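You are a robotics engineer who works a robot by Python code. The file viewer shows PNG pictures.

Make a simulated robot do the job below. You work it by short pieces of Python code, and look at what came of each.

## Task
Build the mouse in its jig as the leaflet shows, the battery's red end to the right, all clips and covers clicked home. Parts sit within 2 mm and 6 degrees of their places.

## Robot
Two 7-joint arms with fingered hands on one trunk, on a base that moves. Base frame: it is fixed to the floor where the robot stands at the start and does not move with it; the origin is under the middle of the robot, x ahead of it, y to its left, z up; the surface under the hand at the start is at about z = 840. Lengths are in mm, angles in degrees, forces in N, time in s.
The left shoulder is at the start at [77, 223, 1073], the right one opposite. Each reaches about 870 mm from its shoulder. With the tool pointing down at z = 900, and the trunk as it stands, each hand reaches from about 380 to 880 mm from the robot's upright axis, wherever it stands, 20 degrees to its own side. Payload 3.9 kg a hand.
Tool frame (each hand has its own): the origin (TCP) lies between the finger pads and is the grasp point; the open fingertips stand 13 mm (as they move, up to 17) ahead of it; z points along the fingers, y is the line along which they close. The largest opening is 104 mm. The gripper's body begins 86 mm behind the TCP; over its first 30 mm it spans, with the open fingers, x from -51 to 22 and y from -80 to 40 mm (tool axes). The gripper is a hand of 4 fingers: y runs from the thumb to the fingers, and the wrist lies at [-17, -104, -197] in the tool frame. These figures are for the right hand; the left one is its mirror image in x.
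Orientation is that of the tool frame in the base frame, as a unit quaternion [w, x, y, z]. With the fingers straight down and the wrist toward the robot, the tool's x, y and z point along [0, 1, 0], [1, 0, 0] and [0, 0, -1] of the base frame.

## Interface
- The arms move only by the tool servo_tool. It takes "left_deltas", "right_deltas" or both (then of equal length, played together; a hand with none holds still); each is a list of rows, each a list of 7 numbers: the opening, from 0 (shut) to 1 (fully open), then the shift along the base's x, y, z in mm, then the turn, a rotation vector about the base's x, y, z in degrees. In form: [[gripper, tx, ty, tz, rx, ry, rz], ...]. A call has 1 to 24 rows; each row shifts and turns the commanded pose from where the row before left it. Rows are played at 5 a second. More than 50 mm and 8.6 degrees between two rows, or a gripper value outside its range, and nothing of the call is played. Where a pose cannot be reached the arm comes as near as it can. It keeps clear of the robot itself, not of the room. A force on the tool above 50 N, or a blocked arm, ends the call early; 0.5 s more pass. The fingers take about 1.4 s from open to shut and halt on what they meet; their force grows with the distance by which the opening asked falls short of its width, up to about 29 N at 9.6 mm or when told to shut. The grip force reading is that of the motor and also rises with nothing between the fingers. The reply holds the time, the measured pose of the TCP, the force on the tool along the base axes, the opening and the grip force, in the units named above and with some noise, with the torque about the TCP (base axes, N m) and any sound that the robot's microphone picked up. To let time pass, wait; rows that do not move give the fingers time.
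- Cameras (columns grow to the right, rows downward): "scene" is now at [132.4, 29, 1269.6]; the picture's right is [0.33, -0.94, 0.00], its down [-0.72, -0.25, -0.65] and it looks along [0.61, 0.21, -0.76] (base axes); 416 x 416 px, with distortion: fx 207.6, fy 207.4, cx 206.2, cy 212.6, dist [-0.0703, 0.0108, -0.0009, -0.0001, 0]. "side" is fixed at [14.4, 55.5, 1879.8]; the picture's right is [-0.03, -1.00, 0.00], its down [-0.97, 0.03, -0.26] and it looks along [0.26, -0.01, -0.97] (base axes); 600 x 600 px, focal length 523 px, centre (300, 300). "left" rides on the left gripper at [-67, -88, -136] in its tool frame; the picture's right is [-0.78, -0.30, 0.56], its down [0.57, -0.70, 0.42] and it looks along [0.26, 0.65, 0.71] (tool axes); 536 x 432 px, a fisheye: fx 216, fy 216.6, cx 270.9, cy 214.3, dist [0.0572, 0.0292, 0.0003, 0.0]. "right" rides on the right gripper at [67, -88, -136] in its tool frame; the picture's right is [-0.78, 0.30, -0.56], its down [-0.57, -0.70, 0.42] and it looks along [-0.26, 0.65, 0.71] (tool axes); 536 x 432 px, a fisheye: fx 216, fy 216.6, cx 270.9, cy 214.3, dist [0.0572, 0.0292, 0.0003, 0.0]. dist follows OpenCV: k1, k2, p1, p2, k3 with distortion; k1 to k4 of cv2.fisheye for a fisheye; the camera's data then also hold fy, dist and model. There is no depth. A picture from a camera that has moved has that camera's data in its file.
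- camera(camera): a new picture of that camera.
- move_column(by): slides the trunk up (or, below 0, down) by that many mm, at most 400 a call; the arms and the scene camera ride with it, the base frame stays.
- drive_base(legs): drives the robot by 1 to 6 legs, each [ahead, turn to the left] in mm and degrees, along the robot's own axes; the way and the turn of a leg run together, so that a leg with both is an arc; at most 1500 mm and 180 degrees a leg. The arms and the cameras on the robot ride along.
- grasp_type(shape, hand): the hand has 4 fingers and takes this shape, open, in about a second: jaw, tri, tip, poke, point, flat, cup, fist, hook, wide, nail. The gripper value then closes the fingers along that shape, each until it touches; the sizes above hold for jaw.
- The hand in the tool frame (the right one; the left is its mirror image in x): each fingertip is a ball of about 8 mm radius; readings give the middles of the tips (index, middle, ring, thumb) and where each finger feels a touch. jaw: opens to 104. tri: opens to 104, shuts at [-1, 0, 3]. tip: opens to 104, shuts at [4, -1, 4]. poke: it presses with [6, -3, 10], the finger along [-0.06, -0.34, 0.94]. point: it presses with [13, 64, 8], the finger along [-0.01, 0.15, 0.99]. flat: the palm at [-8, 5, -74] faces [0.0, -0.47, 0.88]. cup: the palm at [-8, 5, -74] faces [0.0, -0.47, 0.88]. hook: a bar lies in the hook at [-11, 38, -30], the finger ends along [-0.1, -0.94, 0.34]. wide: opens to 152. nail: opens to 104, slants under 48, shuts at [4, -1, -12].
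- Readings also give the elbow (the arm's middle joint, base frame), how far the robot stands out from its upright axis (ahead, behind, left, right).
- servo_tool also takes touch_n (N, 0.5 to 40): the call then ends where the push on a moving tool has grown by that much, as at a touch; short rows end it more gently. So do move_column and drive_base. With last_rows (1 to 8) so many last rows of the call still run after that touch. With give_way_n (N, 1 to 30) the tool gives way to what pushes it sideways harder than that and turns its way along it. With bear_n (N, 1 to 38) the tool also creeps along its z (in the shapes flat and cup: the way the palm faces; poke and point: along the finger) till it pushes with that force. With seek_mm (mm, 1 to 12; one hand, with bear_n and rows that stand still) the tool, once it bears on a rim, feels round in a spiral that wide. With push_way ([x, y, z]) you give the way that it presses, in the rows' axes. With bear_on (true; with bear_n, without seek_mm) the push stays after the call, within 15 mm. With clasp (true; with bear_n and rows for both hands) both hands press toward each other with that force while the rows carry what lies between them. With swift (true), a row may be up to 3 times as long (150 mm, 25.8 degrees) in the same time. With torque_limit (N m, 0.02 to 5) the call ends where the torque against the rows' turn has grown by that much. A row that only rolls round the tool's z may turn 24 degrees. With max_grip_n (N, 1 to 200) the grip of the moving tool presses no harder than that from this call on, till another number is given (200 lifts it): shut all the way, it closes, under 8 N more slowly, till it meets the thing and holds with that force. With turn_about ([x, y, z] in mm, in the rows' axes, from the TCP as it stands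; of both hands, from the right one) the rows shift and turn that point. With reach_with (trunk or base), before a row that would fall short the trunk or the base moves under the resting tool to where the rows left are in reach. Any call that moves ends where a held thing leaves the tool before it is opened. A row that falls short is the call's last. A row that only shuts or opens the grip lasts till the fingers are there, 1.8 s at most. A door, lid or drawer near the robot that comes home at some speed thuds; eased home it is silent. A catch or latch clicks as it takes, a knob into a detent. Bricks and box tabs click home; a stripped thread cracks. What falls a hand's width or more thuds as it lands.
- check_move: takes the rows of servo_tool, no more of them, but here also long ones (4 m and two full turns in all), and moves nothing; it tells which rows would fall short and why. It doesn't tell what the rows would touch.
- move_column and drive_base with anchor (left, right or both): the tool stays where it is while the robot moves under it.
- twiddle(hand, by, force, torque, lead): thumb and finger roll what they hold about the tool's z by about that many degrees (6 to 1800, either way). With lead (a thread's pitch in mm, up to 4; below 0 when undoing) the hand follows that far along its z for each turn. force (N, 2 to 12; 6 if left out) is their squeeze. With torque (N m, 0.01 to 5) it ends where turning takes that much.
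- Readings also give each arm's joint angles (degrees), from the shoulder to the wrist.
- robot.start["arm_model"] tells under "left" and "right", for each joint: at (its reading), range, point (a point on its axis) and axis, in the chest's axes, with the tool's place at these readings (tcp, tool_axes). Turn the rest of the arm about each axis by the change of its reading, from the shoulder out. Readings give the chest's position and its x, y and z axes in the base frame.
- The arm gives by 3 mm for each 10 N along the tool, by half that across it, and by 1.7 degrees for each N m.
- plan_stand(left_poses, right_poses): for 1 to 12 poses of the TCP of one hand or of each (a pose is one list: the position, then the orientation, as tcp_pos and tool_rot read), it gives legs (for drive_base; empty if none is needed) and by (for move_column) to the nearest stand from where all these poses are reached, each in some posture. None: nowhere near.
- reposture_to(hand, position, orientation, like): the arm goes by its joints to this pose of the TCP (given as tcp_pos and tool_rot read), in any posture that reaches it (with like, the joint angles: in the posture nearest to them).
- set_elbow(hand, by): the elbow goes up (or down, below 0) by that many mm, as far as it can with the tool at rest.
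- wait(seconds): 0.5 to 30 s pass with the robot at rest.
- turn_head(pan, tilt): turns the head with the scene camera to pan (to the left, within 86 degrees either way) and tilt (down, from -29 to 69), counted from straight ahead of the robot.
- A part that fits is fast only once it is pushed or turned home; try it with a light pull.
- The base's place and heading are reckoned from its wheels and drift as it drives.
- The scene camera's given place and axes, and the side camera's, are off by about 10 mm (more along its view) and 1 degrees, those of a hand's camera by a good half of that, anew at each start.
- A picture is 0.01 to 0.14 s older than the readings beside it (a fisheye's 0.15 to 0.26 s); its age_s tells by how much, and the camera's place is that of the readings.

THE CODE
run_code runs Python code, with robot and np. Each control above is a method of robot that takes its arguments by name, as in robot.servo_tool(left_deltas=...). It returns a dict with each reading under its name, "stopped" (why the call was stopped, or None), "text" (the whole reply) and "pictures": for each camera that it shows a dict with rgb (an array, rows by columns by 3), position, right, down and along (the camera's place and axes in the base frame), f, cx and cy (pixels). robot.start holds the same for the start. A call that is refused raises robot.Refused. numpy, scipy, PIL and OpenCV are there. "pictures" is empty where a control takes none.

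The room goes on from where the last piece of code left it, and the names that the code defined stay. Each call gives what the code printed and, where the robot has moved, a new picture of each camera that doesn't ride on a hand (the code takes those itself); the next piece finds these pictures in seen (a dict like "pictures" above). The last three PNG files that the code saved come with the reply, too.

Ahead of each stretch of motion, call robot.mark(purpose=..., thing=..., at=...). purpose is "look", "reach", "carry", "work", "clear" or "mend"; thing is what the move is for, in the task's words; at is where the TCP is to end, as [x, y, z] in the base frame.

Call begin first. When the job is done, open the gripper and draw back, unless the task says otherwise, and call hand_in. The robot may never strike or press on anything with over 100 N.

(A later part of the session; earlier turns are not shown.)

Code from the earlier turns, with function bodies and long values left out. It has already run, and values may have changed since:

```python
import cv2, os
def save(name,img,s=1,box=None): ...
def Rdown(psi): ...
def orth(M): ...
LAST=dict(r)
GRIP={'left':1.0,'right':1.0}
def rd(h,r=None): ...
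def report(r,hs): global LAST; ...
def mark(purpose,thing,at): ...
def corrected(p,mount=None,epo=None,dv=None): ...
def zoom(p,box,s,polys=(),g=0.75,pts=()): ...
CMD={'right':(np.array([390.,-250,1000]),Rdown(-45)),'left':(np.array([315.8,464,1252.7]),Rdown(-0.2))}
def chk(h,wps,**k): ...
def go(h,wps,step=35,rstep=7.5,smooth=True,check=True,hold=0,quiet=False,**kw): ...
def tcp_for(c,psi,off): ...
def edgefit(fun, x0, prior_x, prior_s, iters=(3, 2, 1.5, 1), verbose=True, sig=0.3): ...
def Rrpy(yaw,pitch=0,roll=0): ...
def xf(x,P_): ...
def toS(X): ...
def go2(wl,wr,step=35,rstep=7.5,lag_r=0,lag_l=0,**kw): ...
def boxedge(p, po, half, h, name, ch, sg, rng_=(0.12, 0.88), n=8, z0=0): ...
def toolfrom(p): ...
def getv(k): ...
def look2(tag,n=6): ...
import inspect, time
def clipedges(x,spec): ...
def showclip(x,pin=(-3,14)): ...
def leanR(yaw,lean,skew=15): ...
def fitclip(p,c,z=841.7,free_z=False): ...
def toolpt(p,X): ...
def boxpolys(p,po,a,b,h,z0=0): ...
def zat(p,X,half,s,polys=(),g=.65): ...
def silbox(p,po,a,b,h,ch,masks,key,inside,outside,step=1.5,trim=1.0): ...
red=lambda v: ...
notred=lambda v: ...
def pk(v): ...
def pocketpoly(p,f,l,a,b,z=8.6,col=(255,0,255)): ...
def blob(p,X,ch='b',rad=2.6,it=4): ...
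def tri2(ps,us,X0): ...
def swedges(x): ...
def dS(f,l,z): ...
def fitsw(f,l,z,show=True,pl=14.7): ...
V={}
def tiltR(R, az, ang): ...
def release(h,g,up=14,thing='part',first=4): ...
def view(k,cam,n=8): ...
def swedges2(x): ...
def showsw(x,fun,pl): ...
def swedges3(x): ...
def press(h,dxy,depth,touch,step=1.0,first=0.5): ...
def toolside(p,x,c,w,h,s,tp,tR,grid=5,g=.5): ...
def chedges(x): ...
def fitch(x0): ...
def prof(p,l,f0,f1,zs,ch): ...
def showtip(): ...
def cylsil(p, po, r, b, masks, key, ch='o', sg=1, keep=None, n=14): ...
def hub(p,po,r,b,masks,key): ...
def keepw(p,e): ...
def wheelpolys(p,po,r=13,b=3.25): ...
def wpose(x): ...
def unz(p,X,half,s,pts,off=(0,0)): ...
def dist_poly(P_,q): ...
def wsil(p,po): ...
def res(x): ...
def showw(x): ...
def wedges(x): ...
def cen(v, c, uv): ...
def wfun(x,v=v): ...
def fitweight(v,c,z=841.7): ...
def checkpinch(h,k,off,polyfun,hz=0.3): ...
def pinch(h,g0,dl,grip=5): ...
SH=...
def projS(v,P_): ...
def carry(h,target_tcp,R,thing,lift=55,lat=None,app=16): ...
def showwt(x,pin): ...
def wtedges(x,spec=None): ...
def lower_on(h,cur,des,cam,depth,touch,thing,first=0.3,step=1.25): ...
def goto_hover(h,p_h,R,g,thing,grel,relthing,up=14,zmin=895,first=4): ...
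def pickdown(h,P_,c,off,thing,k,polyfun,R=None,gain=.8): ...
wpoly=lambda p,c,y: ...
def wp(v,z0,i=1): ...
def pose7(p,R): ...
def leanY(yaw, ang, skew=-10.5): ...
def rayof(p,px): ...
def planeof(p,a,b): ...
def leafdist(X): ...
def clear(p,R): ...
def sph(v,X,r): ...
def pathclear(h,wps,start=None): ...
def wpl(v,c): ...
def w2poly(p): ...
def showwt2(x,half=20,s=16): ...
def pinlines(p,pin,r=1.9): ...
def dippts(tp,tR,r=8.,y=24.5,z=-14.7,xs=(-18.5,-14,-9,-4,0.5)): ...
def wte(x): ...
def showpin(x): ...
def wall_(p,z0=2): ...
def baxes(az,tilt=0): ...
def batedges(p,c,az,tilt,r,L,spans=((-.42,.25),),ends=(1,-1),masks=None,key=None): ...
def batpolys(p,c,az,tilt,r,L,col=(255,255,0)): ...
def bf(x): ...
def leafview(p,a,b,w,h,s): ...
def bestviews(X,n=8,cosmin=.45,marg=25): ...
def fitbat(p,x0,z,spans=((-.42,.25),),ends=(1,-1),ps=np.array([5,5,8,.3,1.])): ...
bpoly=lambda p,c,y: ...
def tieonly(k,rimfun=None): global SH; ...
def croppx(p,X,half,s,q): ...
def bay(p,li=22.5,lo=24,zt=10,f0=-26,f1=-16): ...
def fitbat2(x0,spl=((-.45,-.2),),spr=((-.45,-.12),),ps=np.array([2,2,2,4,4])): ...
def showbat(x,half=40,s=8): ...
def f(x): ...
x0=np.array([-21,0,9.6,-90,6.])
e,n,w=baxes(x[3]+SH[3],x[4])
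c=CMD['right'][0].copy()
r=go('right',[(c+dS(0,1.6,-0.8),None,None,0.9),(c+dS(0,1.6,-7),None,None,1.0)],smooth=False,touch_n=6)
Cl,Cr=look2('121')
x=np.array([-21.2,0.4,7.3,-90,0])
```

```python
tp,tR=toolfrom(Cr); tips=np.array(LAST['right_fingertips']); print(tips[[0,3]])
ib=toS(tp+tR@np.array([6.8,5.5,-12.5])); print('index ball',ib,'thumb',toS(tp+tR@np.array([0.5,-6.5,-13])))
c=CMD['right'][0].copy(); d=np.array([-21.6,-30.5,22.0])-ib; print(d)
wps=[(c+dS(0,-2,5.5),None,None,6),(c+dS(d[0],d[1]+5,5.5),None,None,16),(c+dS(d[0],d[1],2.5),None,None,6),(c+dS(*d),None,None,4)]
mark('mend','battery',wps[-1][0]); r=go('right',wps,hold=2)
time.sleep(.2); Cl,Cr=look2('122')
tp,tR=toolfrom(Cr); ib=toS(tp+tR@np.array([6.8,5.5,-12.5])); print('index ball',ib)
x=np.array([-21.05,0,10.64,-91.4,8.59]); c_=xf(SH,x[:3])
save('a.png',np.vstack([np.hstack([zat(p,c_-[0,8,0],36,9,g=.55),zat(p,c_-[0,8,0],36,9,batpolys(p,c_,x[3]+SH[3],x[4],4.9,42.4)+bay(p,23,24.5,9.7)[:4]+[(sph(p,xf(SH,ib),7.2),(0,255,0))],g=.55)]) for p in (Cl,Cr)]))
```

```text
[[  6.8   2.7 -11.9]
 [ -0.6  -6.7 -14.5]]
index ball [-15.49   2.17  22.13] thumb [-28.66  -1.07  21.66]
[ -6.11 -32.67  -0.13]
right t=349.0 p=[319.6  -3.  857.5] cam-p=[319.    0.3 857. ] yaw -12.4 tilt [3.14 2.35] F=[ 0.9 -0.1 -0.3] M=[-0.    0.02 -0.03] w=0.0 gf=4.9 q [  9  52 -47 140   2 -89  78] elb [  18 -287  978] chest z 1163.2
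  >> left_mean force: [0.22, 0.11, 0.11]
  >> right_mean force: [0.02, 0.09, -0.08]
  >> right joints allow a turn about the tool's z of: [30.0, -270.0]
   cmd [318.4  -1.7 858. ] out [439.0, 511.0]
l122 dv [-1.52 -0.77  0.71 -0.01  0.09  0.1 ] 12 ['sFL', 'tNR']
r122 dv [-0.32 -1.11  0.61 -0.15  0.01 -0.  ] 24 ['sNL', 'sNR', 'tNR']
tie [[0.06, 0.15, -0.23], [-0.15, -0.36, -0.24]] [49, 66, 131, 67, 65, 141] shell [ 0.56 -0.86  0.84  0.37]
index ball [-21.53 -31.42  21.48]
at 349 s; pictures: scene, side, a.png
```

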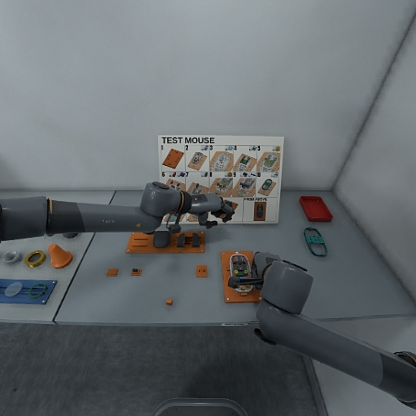

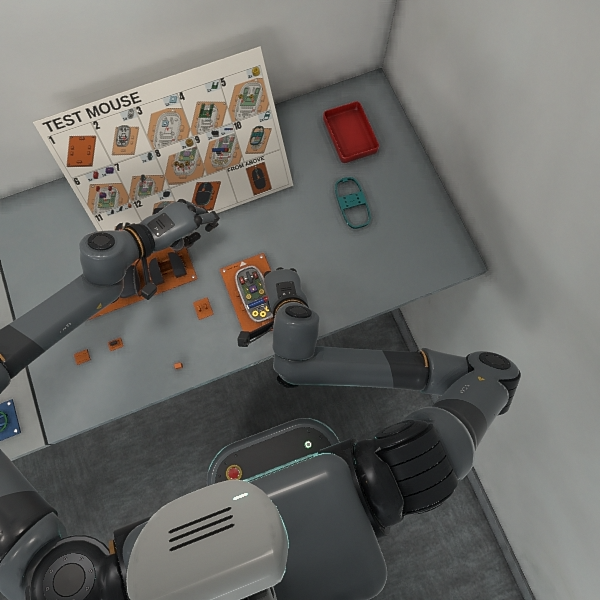

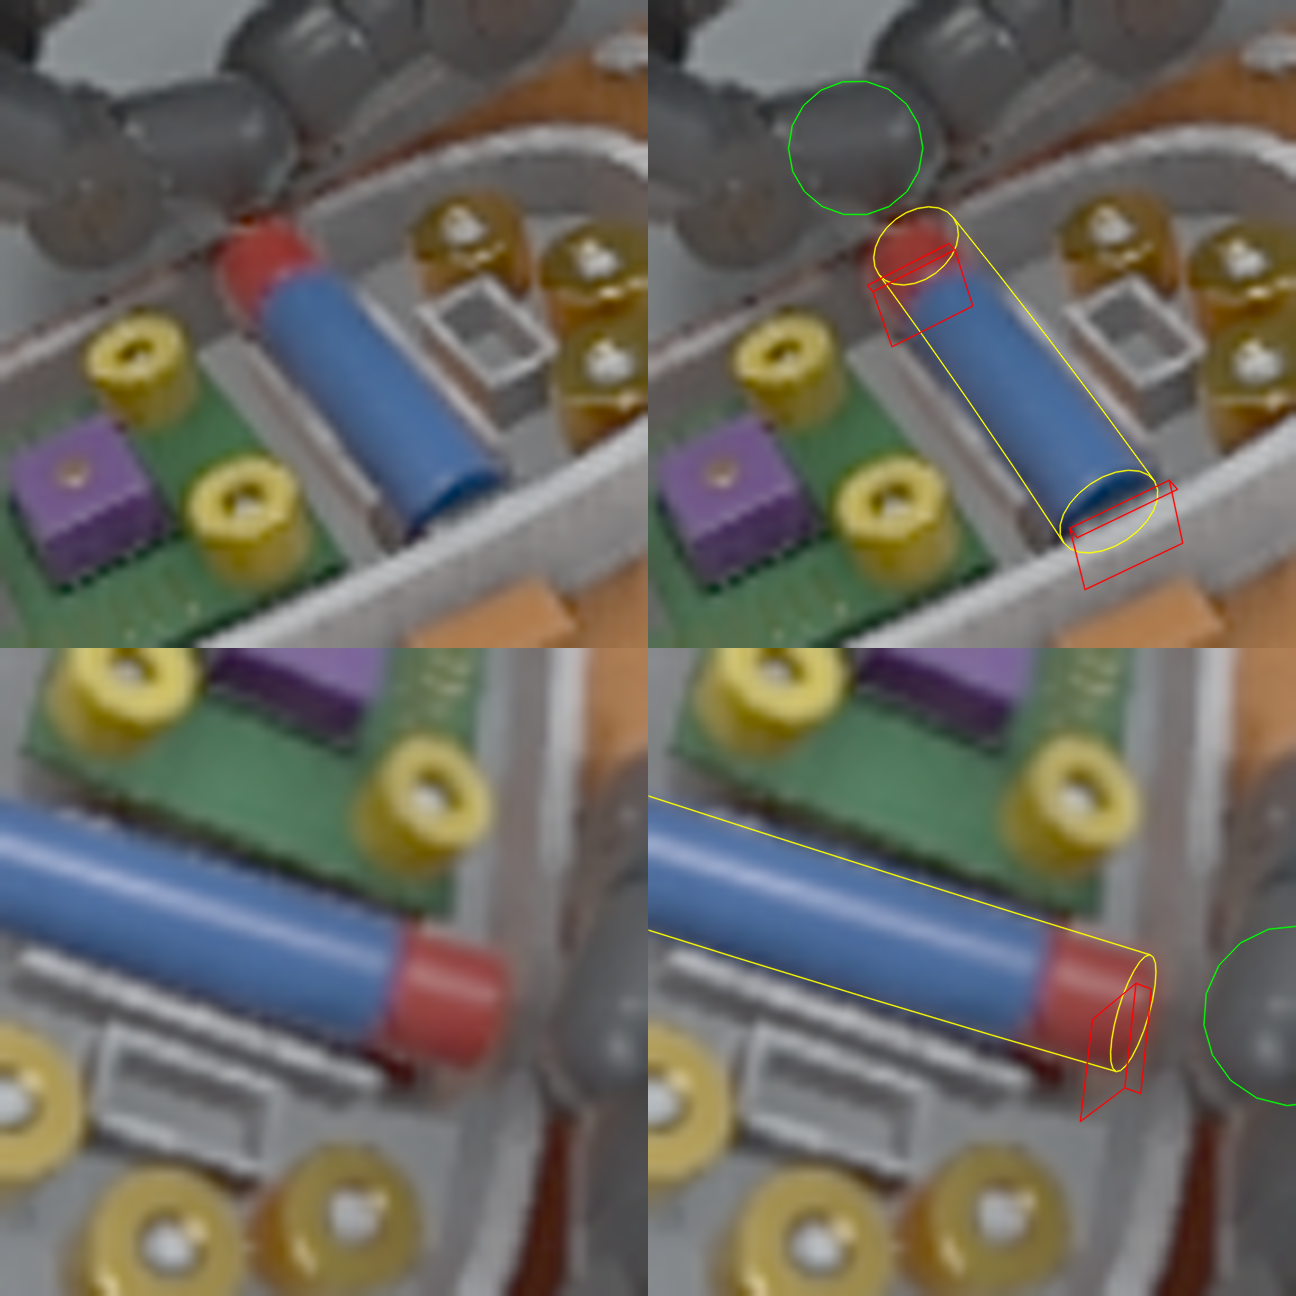

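```python
def fb(x):
    c=xf(SH,x[:3]); a=batedges(Cr,c,x[3]+SH[3],x[4],4.65,x[5],((-.45,.25),),(1,)); b_=batedges(Cl,c,x[3]+SH[3],x[4],4.65,x[5],((-.42,.25),),(1,))
    e,n,w=baxes(x[3]+SH[3],x[4]); t=np.radians(np.linspace(-50,50,7)); out=[]
    for p in (Cl,Cr):
        d=p['position']-c; dp=d-(d@e)*e; dp/=np.linalg.norm(dp); s=np.cross(e,dp); o=np.outer(np.cos(t),dp)+np.outer(np.sin(t),s); q=c-e*x[5]/2+4.9*o
        out.append((p,q,q-e,q+np.cross(e,o),'y',-1))
        q=c+e*x[6]+4.9*o; out.append((p,q,q+e,q+np.cross(e,o),'r',1))
    return a+b_+out
x0=np.array([-21,0,10,-91,7.,42.3,13.5]); x=edgefit(fb,x0,x0,np.array([1,2,2,2,4,.5,1]),iters=(3,2,1.5,1))
c_=xf(SH,x[:3]); e,n,w=baxes(x[3]+SH[3],x[4]); print('red end',toS(c_+e*x[5]/2),'blue end',toS(c_-e*x[5]/2))
save('a.png',np.vstack([np.hstack([zat(p,c_+s_*e*20,14,12,g=.55) for s_ in (1,-1)]+[zat(p,c_+s_*e*20,14,12,batpolys(p,c_,x[3]+SH[3],x[4],4.9,x[5])+bay(p,23,24.5,9.7)[:4],g=.55) for s_ in (1,-1)]) for p in (Cl,Cr)]))
```

```text
x [-20.57  -0.63  10.1  -89.79   5.78  42.31  11.66] 
sd [0.07 0.1  0.12 0.35 0.56 0.21 0.15]
edges [(11, 11, 0.03), (11, 11, 0.11), (7, 7, 0.1), (10, 10, 0.11), (10, 10, 0.13), (7, 7, 0.02), (5, 7, 1.14), (7, 7, 0.25), (7, 7, 0.23), (7, 7, 0.02)]
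red end [-20.49 -21.68  12.23] blue end [-20.65  20.41   7.97]
at 349 s; pictures: a.png
```

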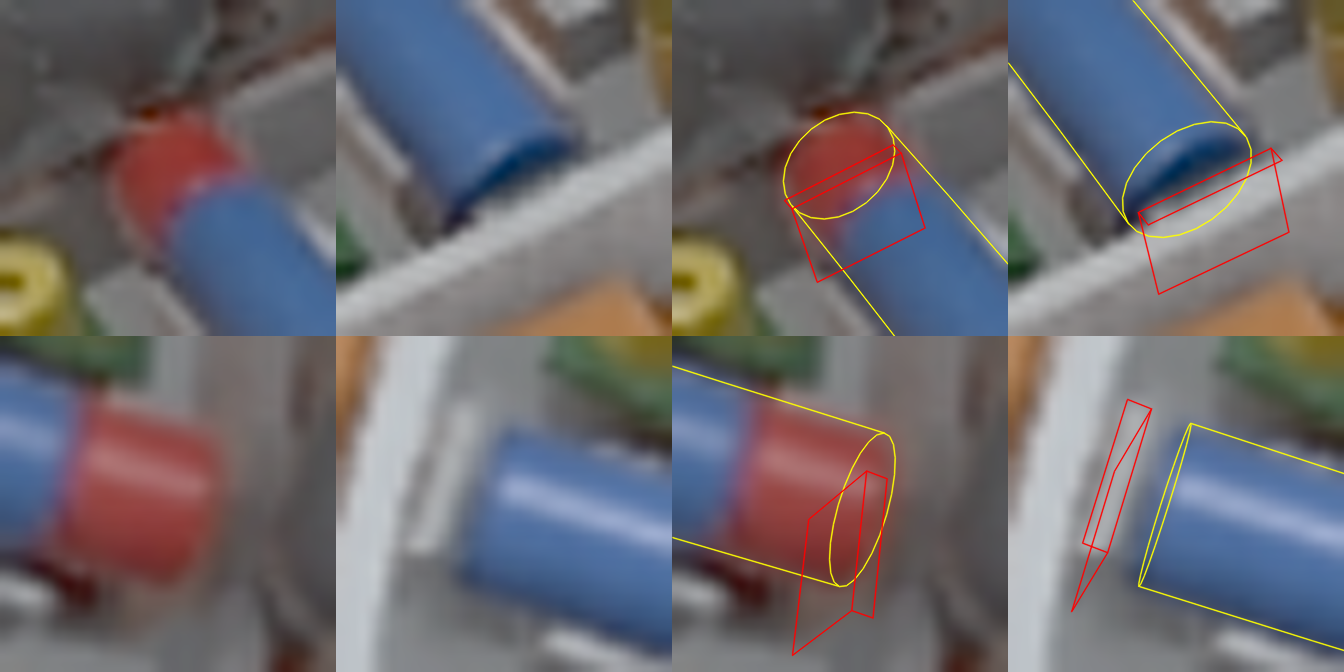

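```python
c=CMD['right'][0].copy(); mark('work','battery',c+dS(2.5,7,-1.2))
r=go('right',[(c+dS(2.5,2,-1.1),None,None,2.5),(c+dS(2.5,7.2,-1.3),None,None,1.1)],smooth=False,touch_n=4,hold=1)
time.sleep(.4); Cl,Cr=look2('123')
tp,tR=toolfrom(Cr); ib=toS(tp+tR@np.array([6.8,3,-12.5])); print('index ball',ib)
x=np.array([-21.0,0.3,7.5,-90,0]); showbat(x)
```

```text
right t=350.8 p=[321.7   5.5 856.3] cam-p=[320.9   6.6 856.4] yaw -12.4 tilt [3.15 2.16] F=[ 0.1 -0.4 -0.6] M=[-0.01  0.01 -0.02] w=0.0 gf=4.9 q [ 11  50 -48 139   2 -90  78] elb [  24 -281  968] chest z 1163.2
  >> right joints allow a turn about the tool's z of: [30.0, -270.0]
   cmd [320.7   5.5 856.7] out [439.0, 505.0]
l123 dv [-1.53 -0.65  0.73 -0.01  0.09  0.1 ] 12 ['sFL', 'tNR']
r123 dv [-0.33 -0.12  0.56 -0.02  0.02  0.03] 23 ['sNL', 'sNR', 'tNR']
tie [[0.11, 0.18, -0.29], [-0.13, -0.16, -0.14]] [37, 66, 110, 44, 68, 117] shell [ 0.56 -0.87  0.84  0.37]
index ball [-21.85 -23.13  20.6 ]
at 351 s; pictures: scene, side, a.png
```

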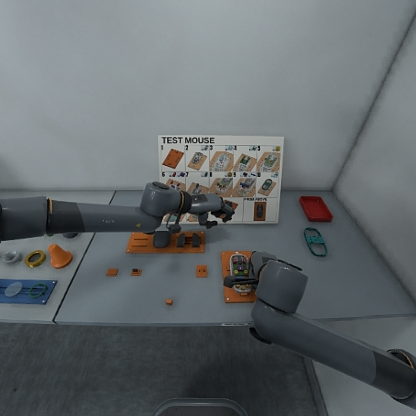

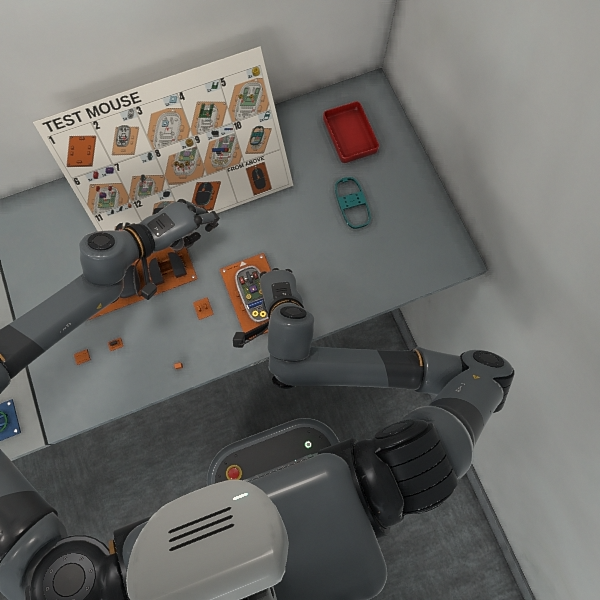

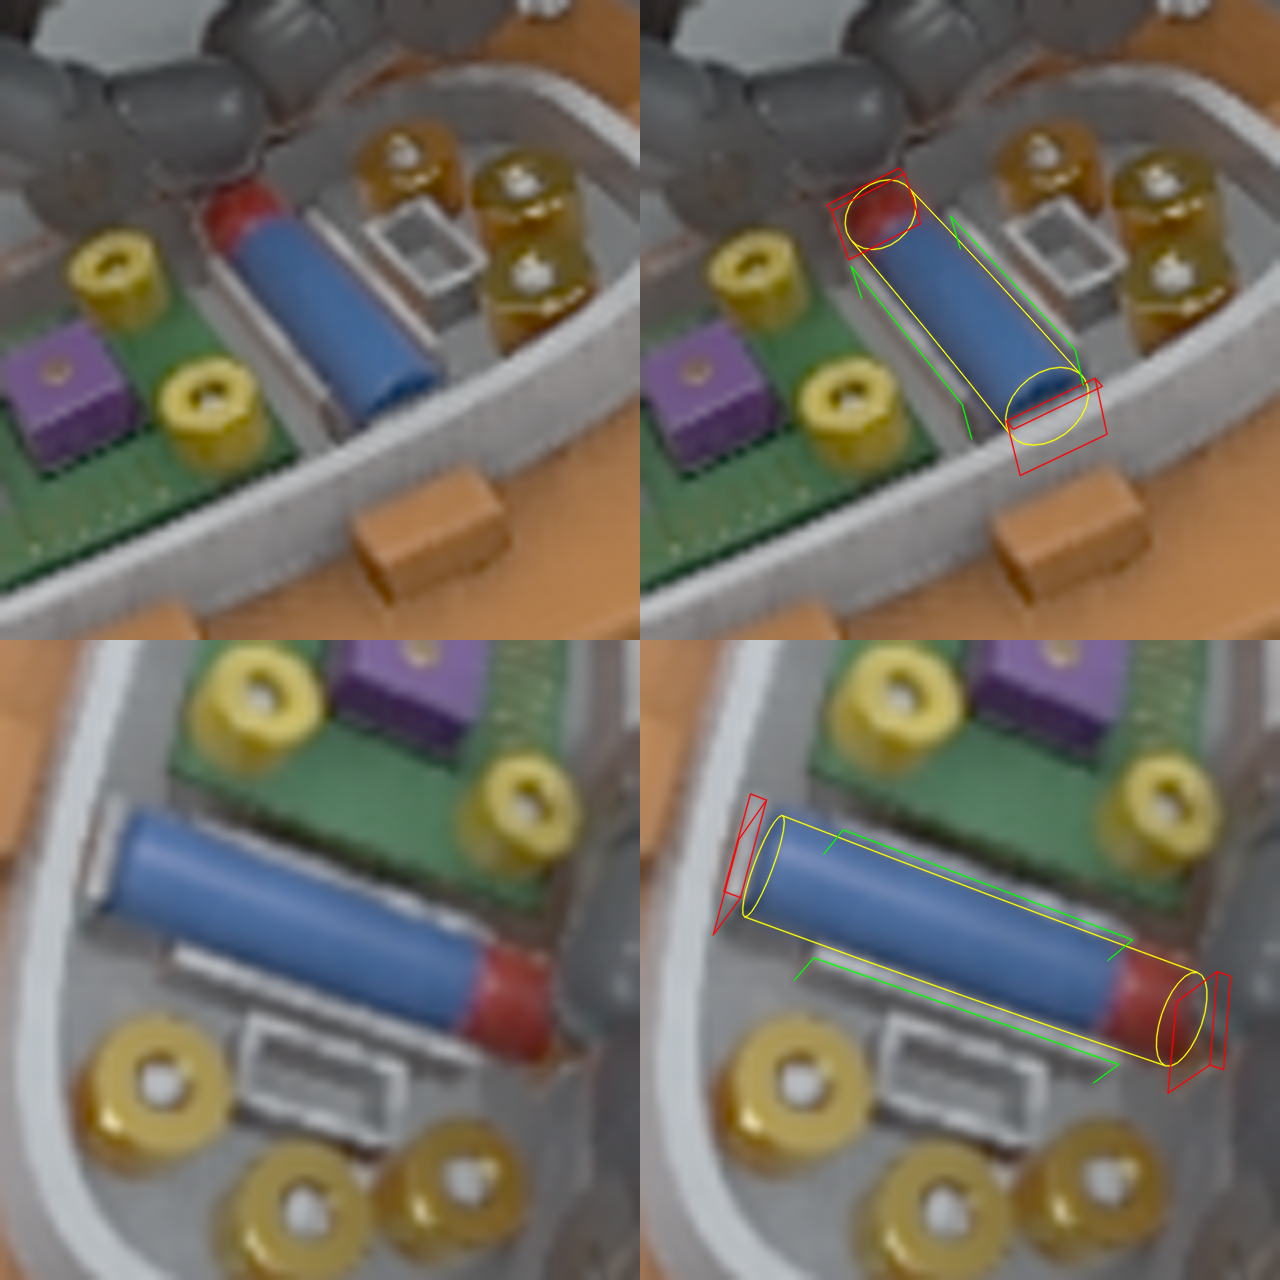

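```python
x0=np.array([-20.8,0.3,7.5,-90,0.,42.3,11.7]); x=edgefit(fb,x0,x0,np.array([1,2,2,2,4,.2,.2]),iters=(2,1.5,1))
c_=xf(SH,x[:3]); e,n,w=baxes(x[3]+SH[3],x[4]); print('red end',toS(c_+e*x[5]/2),'blue end',toS(c_-e*x[5]/2))
```

```text
x [-20.66   0.82   7.59 -89.94  -1.43  42.19  11.86] 
sd [0.07 0.12 0.12 0.36 0.49 0.17 0.14]
edges [(11, 11, 0.14), (11, 11, 0.01), (7, 7, 0.56), (10, 10, 0.12), (10, 10, 0.25), (7, 7, 0.17), (6, 7, 1.08), (7, 7, 0.1), (7, 7, 0.13), (7, 7, 0.28)]
red end [-20.63 -20.26   7.06] blue end [-20.68  21.91   8.11]
at 351 s; pictures: none, as the robot has not moved
```

```python
c=CMD['right'][0].copy(); p1=c+dS(3.2,23.5,0); mark('work','battery',p1)
r=go('right',[(c+dS(0.5,2,4.5),None,None,5),(p1+dS(0,-2,4.5),None,None,12),(p1+[0,0,2],None,None,3)])
r=go('right',[(p1+[0,0,-6],None,None,1.2)],smooth=False,touch_n=8)
CMD['right']=(np.r_[p1[:2],rd('right')[0][2]],CMD['right'][1])
# dongle on its stand, from stored views
dv=[corrected(getv(k)) for k in ('l85','l28','l26','l20','l108')]
ims=[]
def dpolys(p,x): # x: u,v,top z,yaw,half length,half width,cap height
    po=np.r_[x[:3],x[3],0,0]; return boxpolys(p,po,x[5],x[4],0,-x[6])
xd=np.array([350,338,863,1.,7.2,3.1,7])
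save('a.png',np.hstack([zat(p,np.array([350,338,858.]),22,7,dpolys(p,xd)) for p in dv[:4]]))
```

```text
right t=352.3 p=[324.5  28.7 857.4] cam-p=[322.6  30.9 858.1] yaw -12.4 tilt [3.18 2.18] F=[-1.3 -0.3  0.8] M=[-0.02 -0.    0.  ] w=0.0 gf=4.7 q [ 14  46 -51 138   1 -94  79] elb [  37 -263  958] chest z 1163.2
  >> right joints allow a turn about the tool's z of: [30.0, -280.0]
   cmd [323.2  29.1 858.7] out [439.0, 487.0]
right t=354.3 p=[323.6  28.5 856.1] cam-p=[322.5  30.5 856. ] yaw -12.5 tilt [3.23 2.2 ] F=[-0.1 -0.3  1.1] M=[ 0.02 -0.04 -0.02] w=0.0 gf=5.1 q [ 14  47 -52 137   1 -93  80] elb [  39 -267  960] chest z 1163.6
  >> right joints allow a turn about the tool's z of: [30.0, -280.0]
  >> stopped in row 7 (right hand): the force on the tool changed by as much as was asked; the commanded pose now lies on the row's line, as far along as the tool got
  STOPPED: stopped in row 7 (right hand): the force on the tool changed by as much as was asked; the commanded pose now lies on the row's line, as far along as the tool got
   cmd [323.6  28.5 856.1] out [439.0, 488.0]
at 354 s; pictures: scene, side, a.png
```

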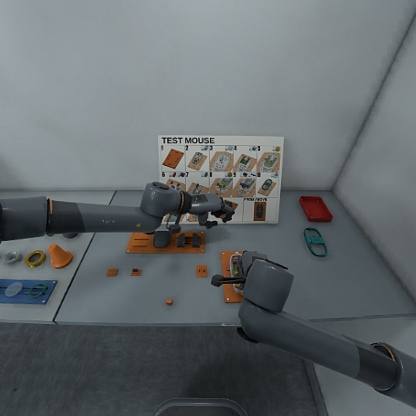

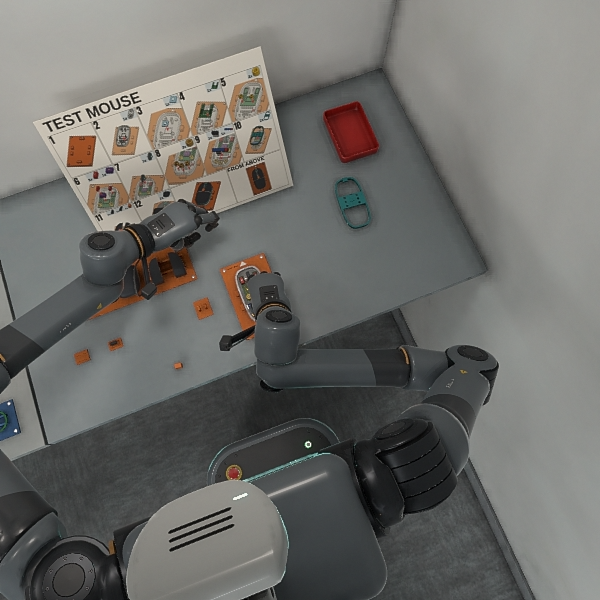

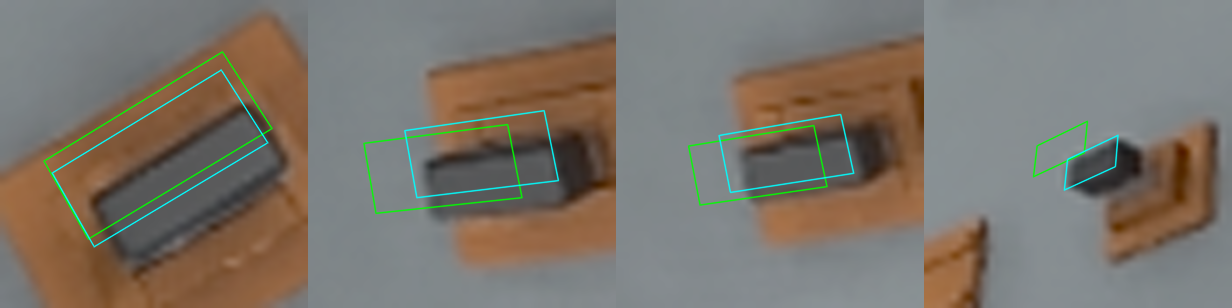

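```python
def hullsil(p,po,a,b,z0,z1,ch,sg,n=5,skip=()):
    # silhouette edges of a box, from the convex hull of its projected corners
    C=np.array([[sx*a,sy*b,z] for z in (z0,z1) for sx,sy in ((1,1),(-1,1),(-1,-1),(1,-1))]); X=xf(po,C); cam=Rrpy(*po[3:6]).T@(p['position']-po[:3]); out=[]
    faces={'F':cam[0]>a,'B':cam[0]<-a,'L':cam[1]>b,'R':cam[1]<-b,'T':cam[2]>z1,'U':cam[2]<z0}
    for nm in ('FL','FR','BL','BR','FT','BT','LT','RT','FU','BU','LU','RU'):
        if faces[nm[0]]!=faces[nm[1]] and nm not in skip: out.append(nm)
    return out
def capedges(p,x,names,ch='y',sg=1):
    po=np.r_[x[:3],x[3],0,0]; return [boxedge(p,po,(x[5],x[4]),0,nm,ch,sg,(0.2,0.8),5,-x[6]) for nm in names]
xd=np.array([348,336.5,858.5,1.,7.2,2.8,6.])
nm=[hullsil(p,np.r_[xd[:4],0,0],xd[5],xd[4],-xd[6],0,'y',1) for p in dv]; print(nm)
fd=lambda x:sum([capedges(p,x,n_) for p,n_ in zip(dv[:4],nm)],[])
xd=edgefit(fd,xd,xd,np.array([3,3,3,5,1,1,2.]),iters=(4,3,2,1.5,1))
save('a.png',np.vstack([np.hstack([zat(p,np.array([349,337,854.]),22,8,dpolys(p,xd) if j else ()) for p in dv[:4]]) for j in (0,1)]))
```

```text
[['BL', 'BR', 'FT', 'LT', 'RT', 'BU'], ['FL', 'BR', 'BT', 'LT', 'FU', 'RU'], ['FL', 'BR', 'BT', 'LT', 'FU', 'RU'], ['FR', 'BL', 'FT', 'LT', 'BU', 'RU'], ['FR', 'BL', 'FT', 'LT', 'BU', 'RU']]
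x [348.17 336.72 856.69   3.28   6.64   3.17   5.99] 
sd [0.07 0.07 0.24 0.92 0.08 0.08 0.38]
edges [(5, 5, 0.02), (5, 5, 0.12), (0, 5, None), (5, 5, 1.22), (5, 5, 0.1), (5, 5, 0.09), (5, 5, 1.26), (5, 5, 0.62), (5, 5, 0.72), (5, 5, 0.22), (5, 5, 0.66), (5, 5, 0.12), (5, 5, 0.12), (5, 5, 0.26), (5, 5, 0.52), (5, 5, 0.4), (5, 5, 0.27), (5, 5, 0.87), (5, 5, 0.24), (5, 5, 1.15), (5, 5, 0.24), (5, 5, 0.01), (5, 5, 0.9), (5, 5, 0.01)]
at 354 s; pictures: a.png
```

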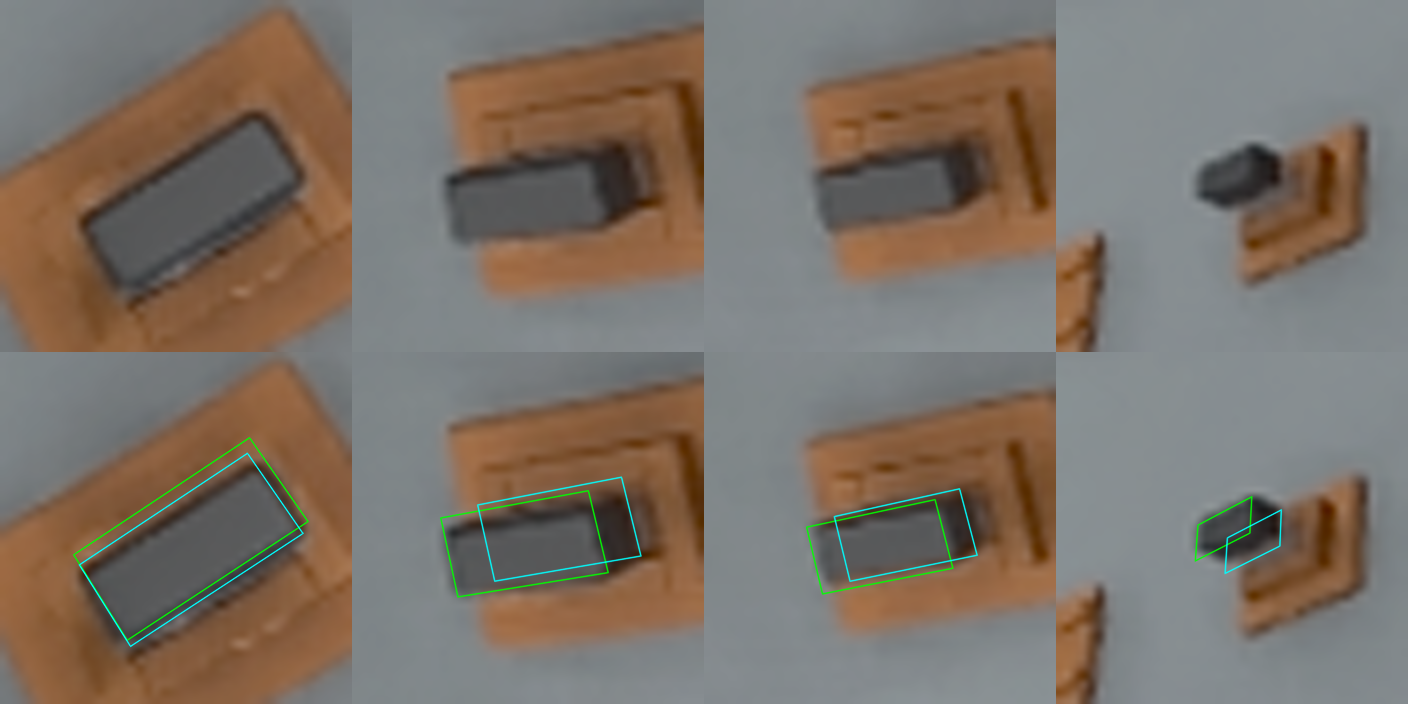

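```python
def dpolys(p,x):
    po=np.r_[x[:4],x[7],x[8]]; return boxpolys(p,po,x[5],x[4],0,-x[6])
def capedges(p,x,names,ch='y',sg=1):
    po=np.r_[x[:4],x[7],x[8]]; return [boxedge(p,po,(x[5],x[4]),0,nm,ch,sg,(0.2,0.8),5,-x[6]) for nm in names]
xd=np.array([347.2,336.6,857,1.,6.6,2.6,6.,-8,0])
nm=[hullsil(p,np.r_[xd[:4],xd[7],xd[8]],xd[5],xd[4],-xd[6],0,'y',1) for p in dv]; print(nm)
fd=lambda x:sum([capedges(p,x,n_) for p,n_ in zip(dv[:4],nm)],[])
xd=edgefit(fd,xd,xd,np.array([3,3,3,5,1,1,2.,10,5]),iters=(3,2,1.5,1))
save('a.png',np.vstack([np.hstack([zat(p,np.array([349,337,853.]),20,9,dpolys(p,xd) if j else (),g=.5) for p in dv[:4]]) for j in (0,1)]))
ks=[k for k in list(V) if k[0]=='l' and 20<=int(k[1:])<=120]
bvs=bestviews(np.array([349,337,853.]),16,cosmin=.3,marg=12); print(bvs)
save('b.png',np.vstack([np.hstack([zat(corrected(getv(k)),np.array([349,337,851.]),14,12,g=.5) for _,k,_ in bvs[i:i+4]]) for i in (3,7,11)]))
```

```text
[['FR', 'BL', 'BT', 'RT', 'FU', 'LU'], ['FL', 'BR', 'BT', 'LT', 'FU', 'RU'], ['FL', 'BR', 'BT', 'LT', 'FU', 'RU'], ['FR', 'BL', 'FT', 'LT', 'BU', 'RU'], ['FR', 'BL', 'FT', 'LT', 'BU', 'RU']]
x [346.98 336.95 855.86  -0.3    6.95   2.5    5.38 -16.62   1.4 ] 
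sd [0.13 0.11 0.25 1.07 0.07 0.1  0.36 2.83 2.06]
edges [(5, 5, 0.14), (5, 5, 0.03), (5, 5, 0.05), (5, 5, 0.07), (5, 5, 0.11), (5, 5, 0.12), (5, 5, 0.28), (4, 5, 0.47), (5, 5, 0.29), (5, 5, 0.16), (5, 5, 0.25), (5, 5, 0.01), (5, 5, 0.33), (5, 5, 0.26), (5, 5, 0.72), (5, 5, 0.71), (5, 5, 0.51), (5, 5, 0.88), (4, 5, 1.08), (5, 5, 0.93), (5, 5, 1.38), (5, 5, 0.25), (5, 5, 0.43), (5, 5, 0.12)]
[(125, 'l85', [336, 343, 977]), (155, 'l28', [367, 263, 988]), (182, 'l26', [368, 260, 1017]), (298, 'l20', [222, 122, 1016]), (412, 'l86', [204, -19, 1001]), (414, 'r8', [279, -38, 1014]), (414, 'r84', [286, -55, 968]), (424, 'l108', [183, -31, 985]), (429, 'r13', [270, -42, 1037]), (434, 'l102', [209, -44, 1004]), (453, 'l106', [222, -77, 987]), (470, 'r26', [387, -111, 992]), (478, 'r102', [348, -120, 992]), (482, '1left', [191, 284, 1305]), (537, '1right', [138, 39, 1245]), (552, '2right', [162, 145, 1335])]
at 354 s; pictures: a.png, b.png
```

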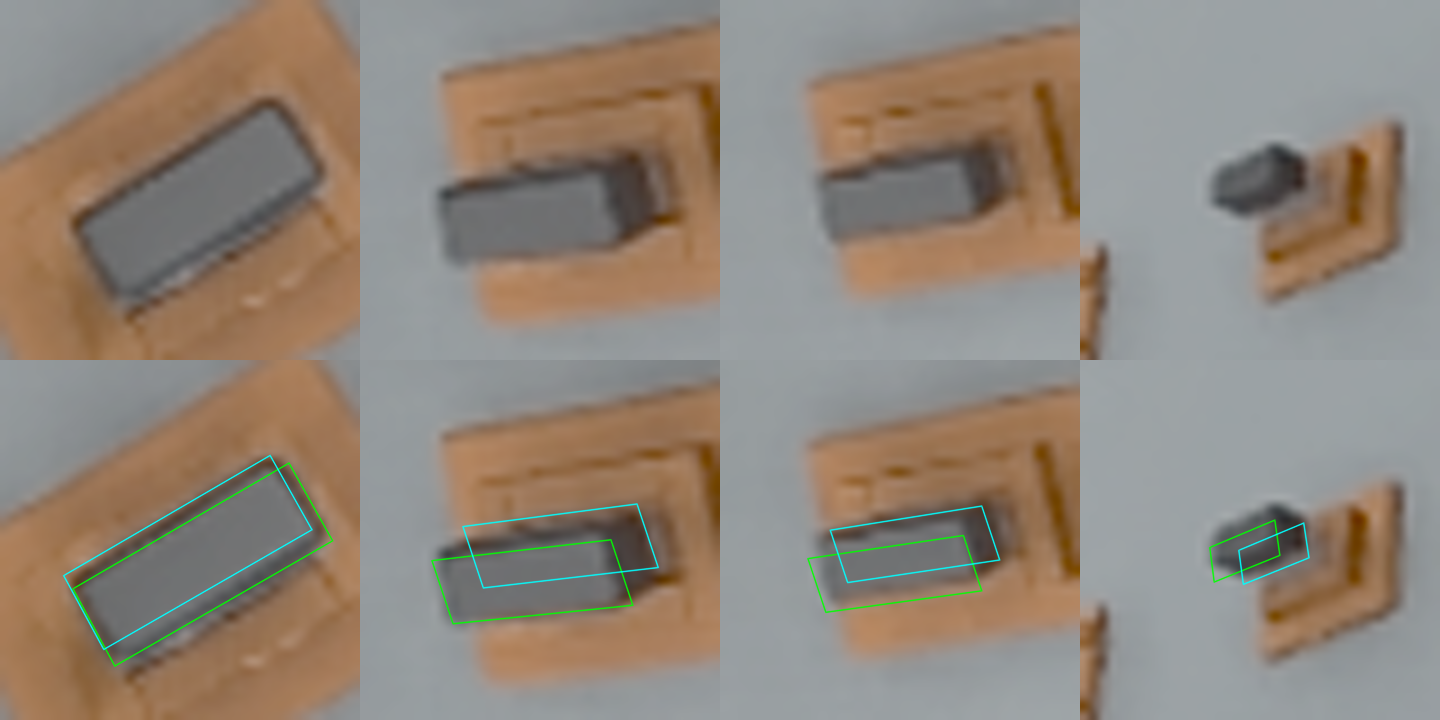

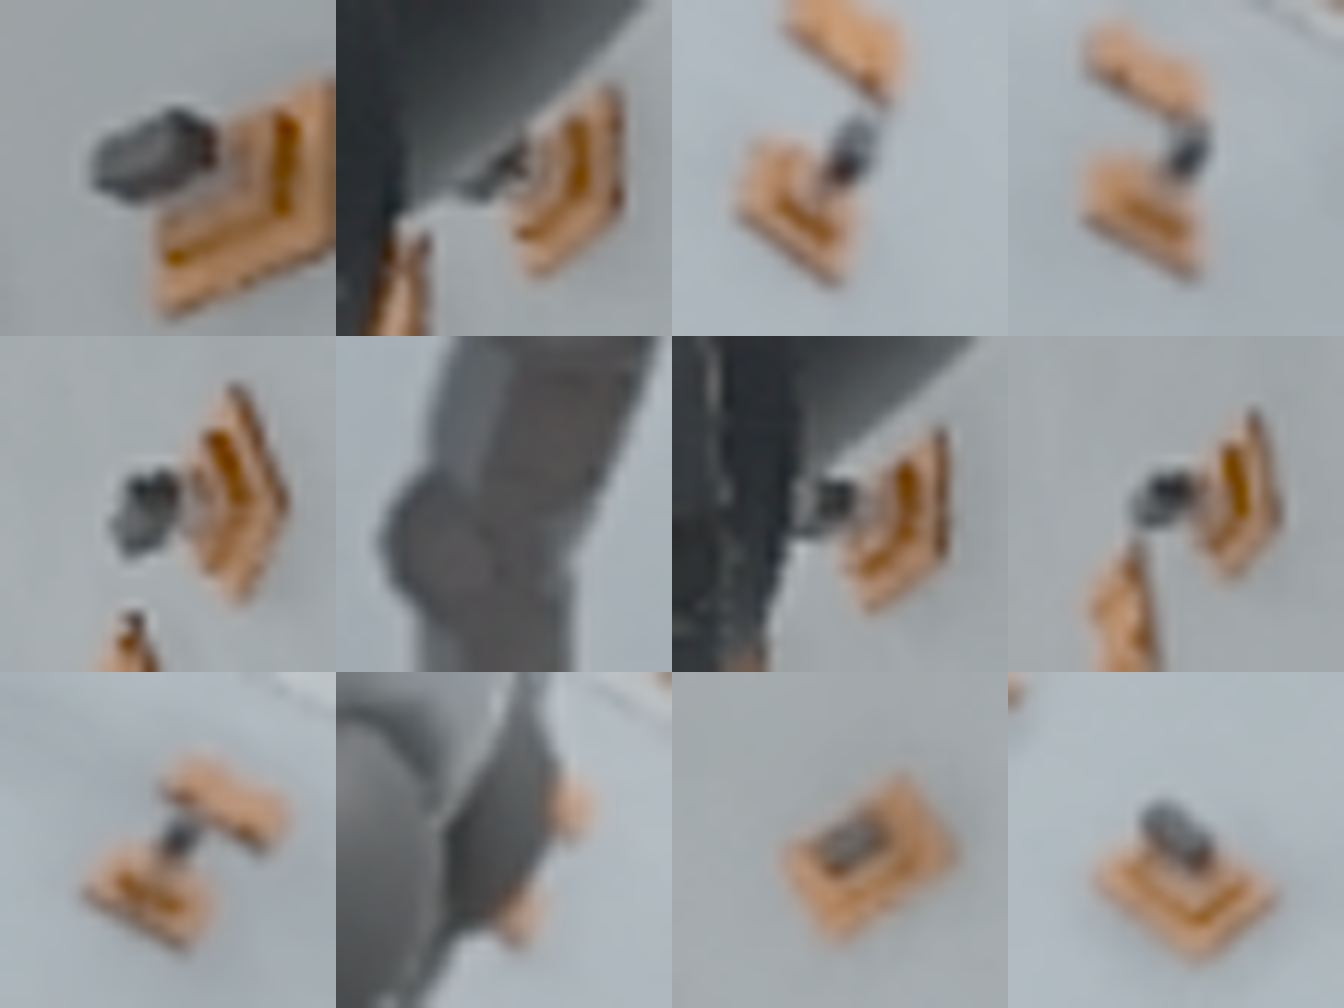

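```python
yawD=1.3-90+10.5; offD=np.array([-5,-2.0,-4.6])
hovD=tcp_for(np.array([347.7,336.8,857+9]),yawD,offD)
wl=[(np.array([430,210,915]),orth(CMD['left'][1]+Rdown(yawD)),0.2),(hovD+[8,-25,32],yawD,0.215),(hovD+[0,0,10],yawD,0.215),(hovD,yawD,0.215,10)]
c=CMD['right'][0]; OBS_R4=(np.array([298,-128,874.]),Rdown(0))
wr=[(c+[0,0,12],None,None,12),(c+[-5,-35,28],None),(OBS_R4[0],OBS_R4[1])]
print(chk('left',wl+[(hovD-[0,0,12],yawD)]),chk('right',wr))
mark('reach','dongle',hovD); r=go2(wl,wr)
time.sleep(.8); P=view('l124','left'); Pr4=view('r124','right'); print(LAST['left_fingertips'])
xd=np.array([347.7,336.8,857,1.3,6.75,2.6,6.,0,0])
save('a.png',np.hstack([zat(P,np.array([348,337,853.]),26,13,dpolys(P,xd) if j else (),g=.55) for j in (0,1)]))
save('b.png',zoom(Pr4,(0,0,536,432),2))
```

```text
12 rows: every row is in reach
8 rows: every row is in reach
True True
left t=356.8 p=[350.9 338.5 859.8] cam-p=[350.4 338.1 860.4] yaw -78.2 tilt [ 0.49 -0.55] F=[-0.6 -0.2 -0.5] M=[0.03 0.01 0.02] w=21.4 gf=0.1 q [  91   84 -125  108  -28   30   90] elb [ 111  613 1248] chest z 1165.2
right t=356.8 p=[ 298.7 -129.6  872.3] cam-p=[ 297.5 -127.7  873.4] yaw 0.2 tilt [ 0.13 -0.17] F=[-0.3  0.7 -0.1] M=[ 0.01  0.03 -0.01] w=0.0 gf=4.8 q [-17  21  -5 144  12 -87  16] elb [-113 -174  900] chest z 1165.2
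  >> left joints allow a turn about the tool's z of: [310.0, -30.0]
  >> right joints allow a turn about the tool's z of: [80.0, -240.0]
l124 dv [-0.46  1.12  2.71 -0.05 -0.05  0.07] 40 ['sNL', 'tNL']
r124 dv [-0.67  1.04  0.57 -0.01  0.06 -0.01] 23 ['sNL', 'sNR', 'tNR']
[[-8.6, 18.1, -10.3], [11.3, -2.7, -46.0], [30.6, -7.0, -54.6], [0.0, -19.6, -12.7]]
at 357 s; pictures: scene, side, a.png, b.png
```

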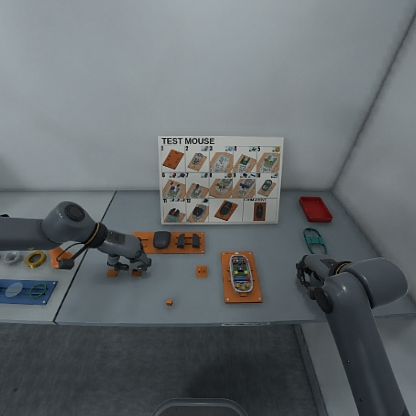

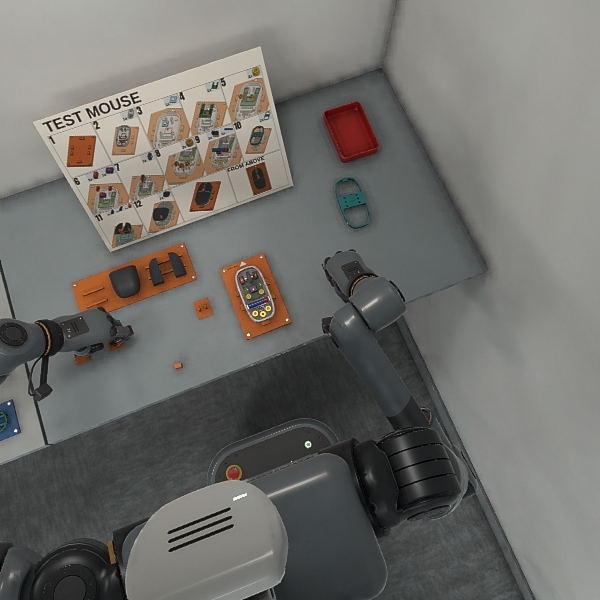

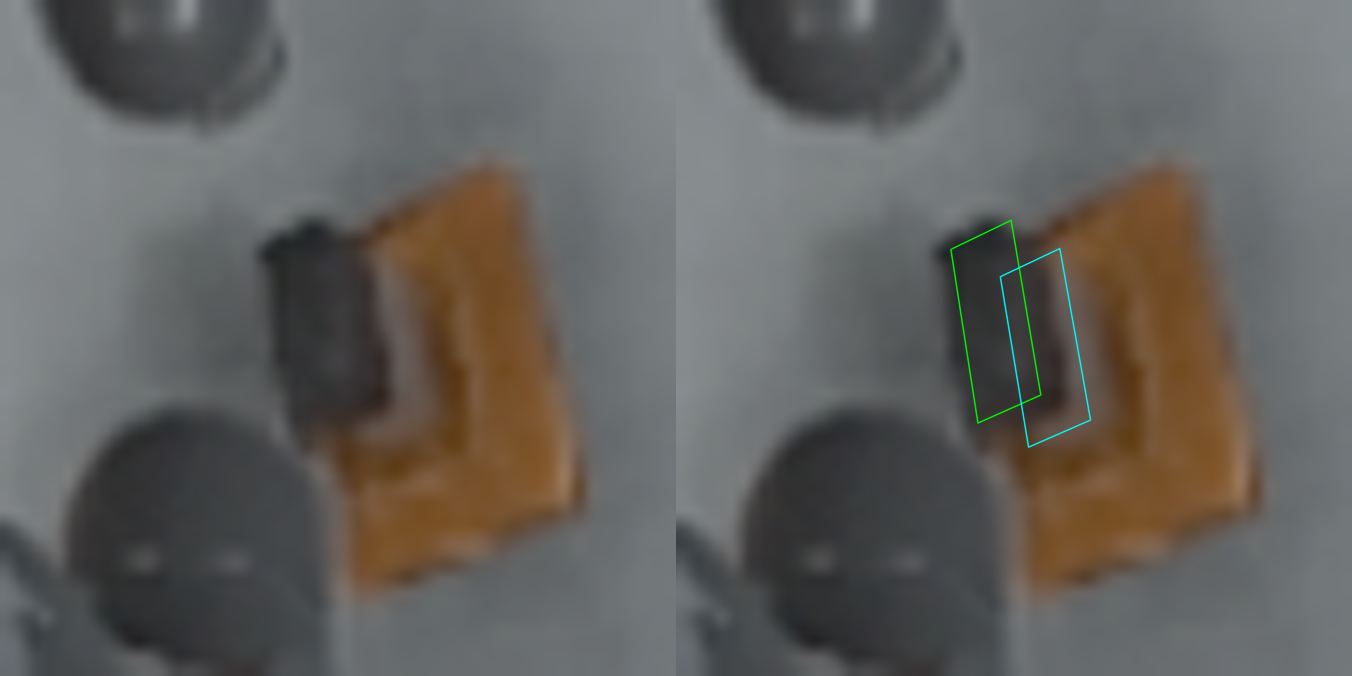

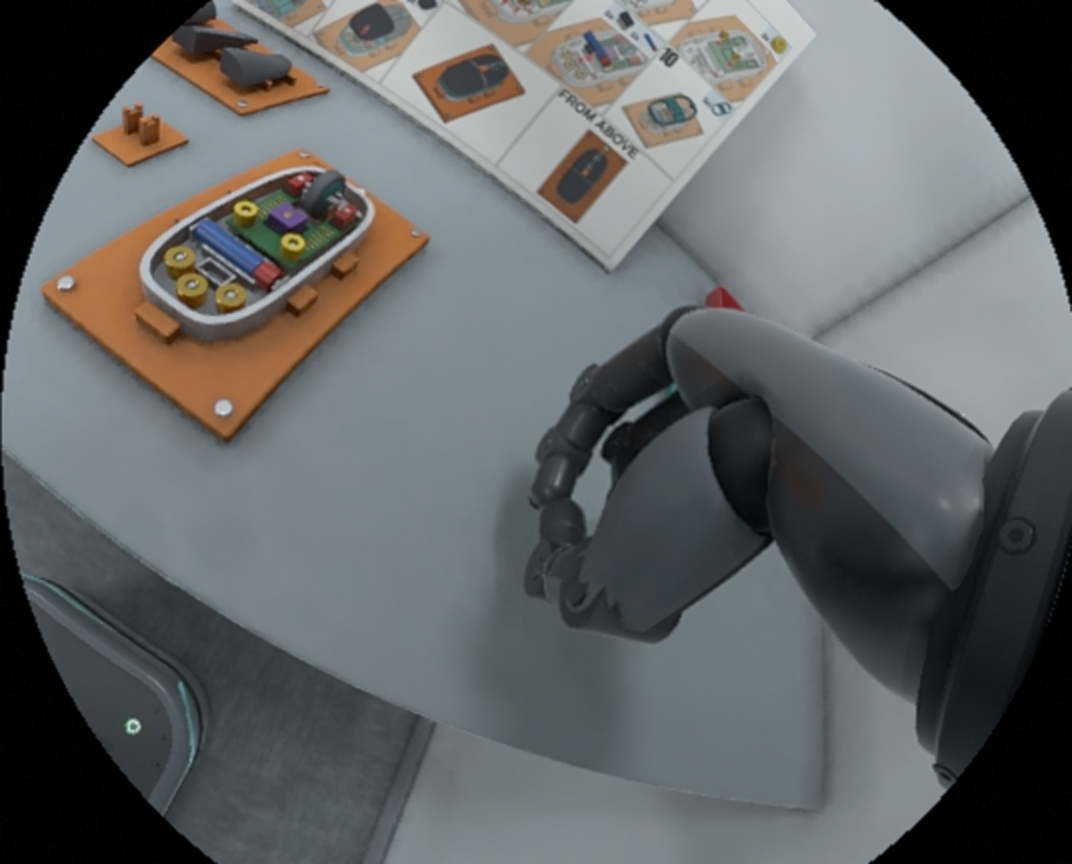

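```python
dvs=[P]+dv[:4]
def standedges(p,x,names):
    po=np.r_[x[9],x[10],841.7,x[11],0,0]; return [boxedge(p,po,(x[12],x[13]),x[14],nm,'o',-1,rg,6) for nm,rg in names]
def spolys(p,x): return boxpolys(p,np.r_[x[9],x[10],841.7,x[11],0,0],x[12],x[13],x[14])
x0=np.r_[xd,348,337,1.3,10.5,14,2.,np.zeros(3*len(dvs))]
save('a.png',np.vstack([np.hstack([zat(p,np.array([348,337,848.]),h_,300//h_//2*1,dpolys(p,x0)+spolys(p,x0),g=.55) for p,h_ in zip(dvs[:3],(30,50,30))])]).repeat(1,0) if False else np.hstack([cv2.resize(zat(p,np.array([348,337,848.]),h_,8,dpolys(p,x0)+spolys(p,x0),g=.55),(480,480)) for p,h_ in zip(dvs[:3],(26,48,34))]))
```

```text
at 357 s; pictures: a.png
```

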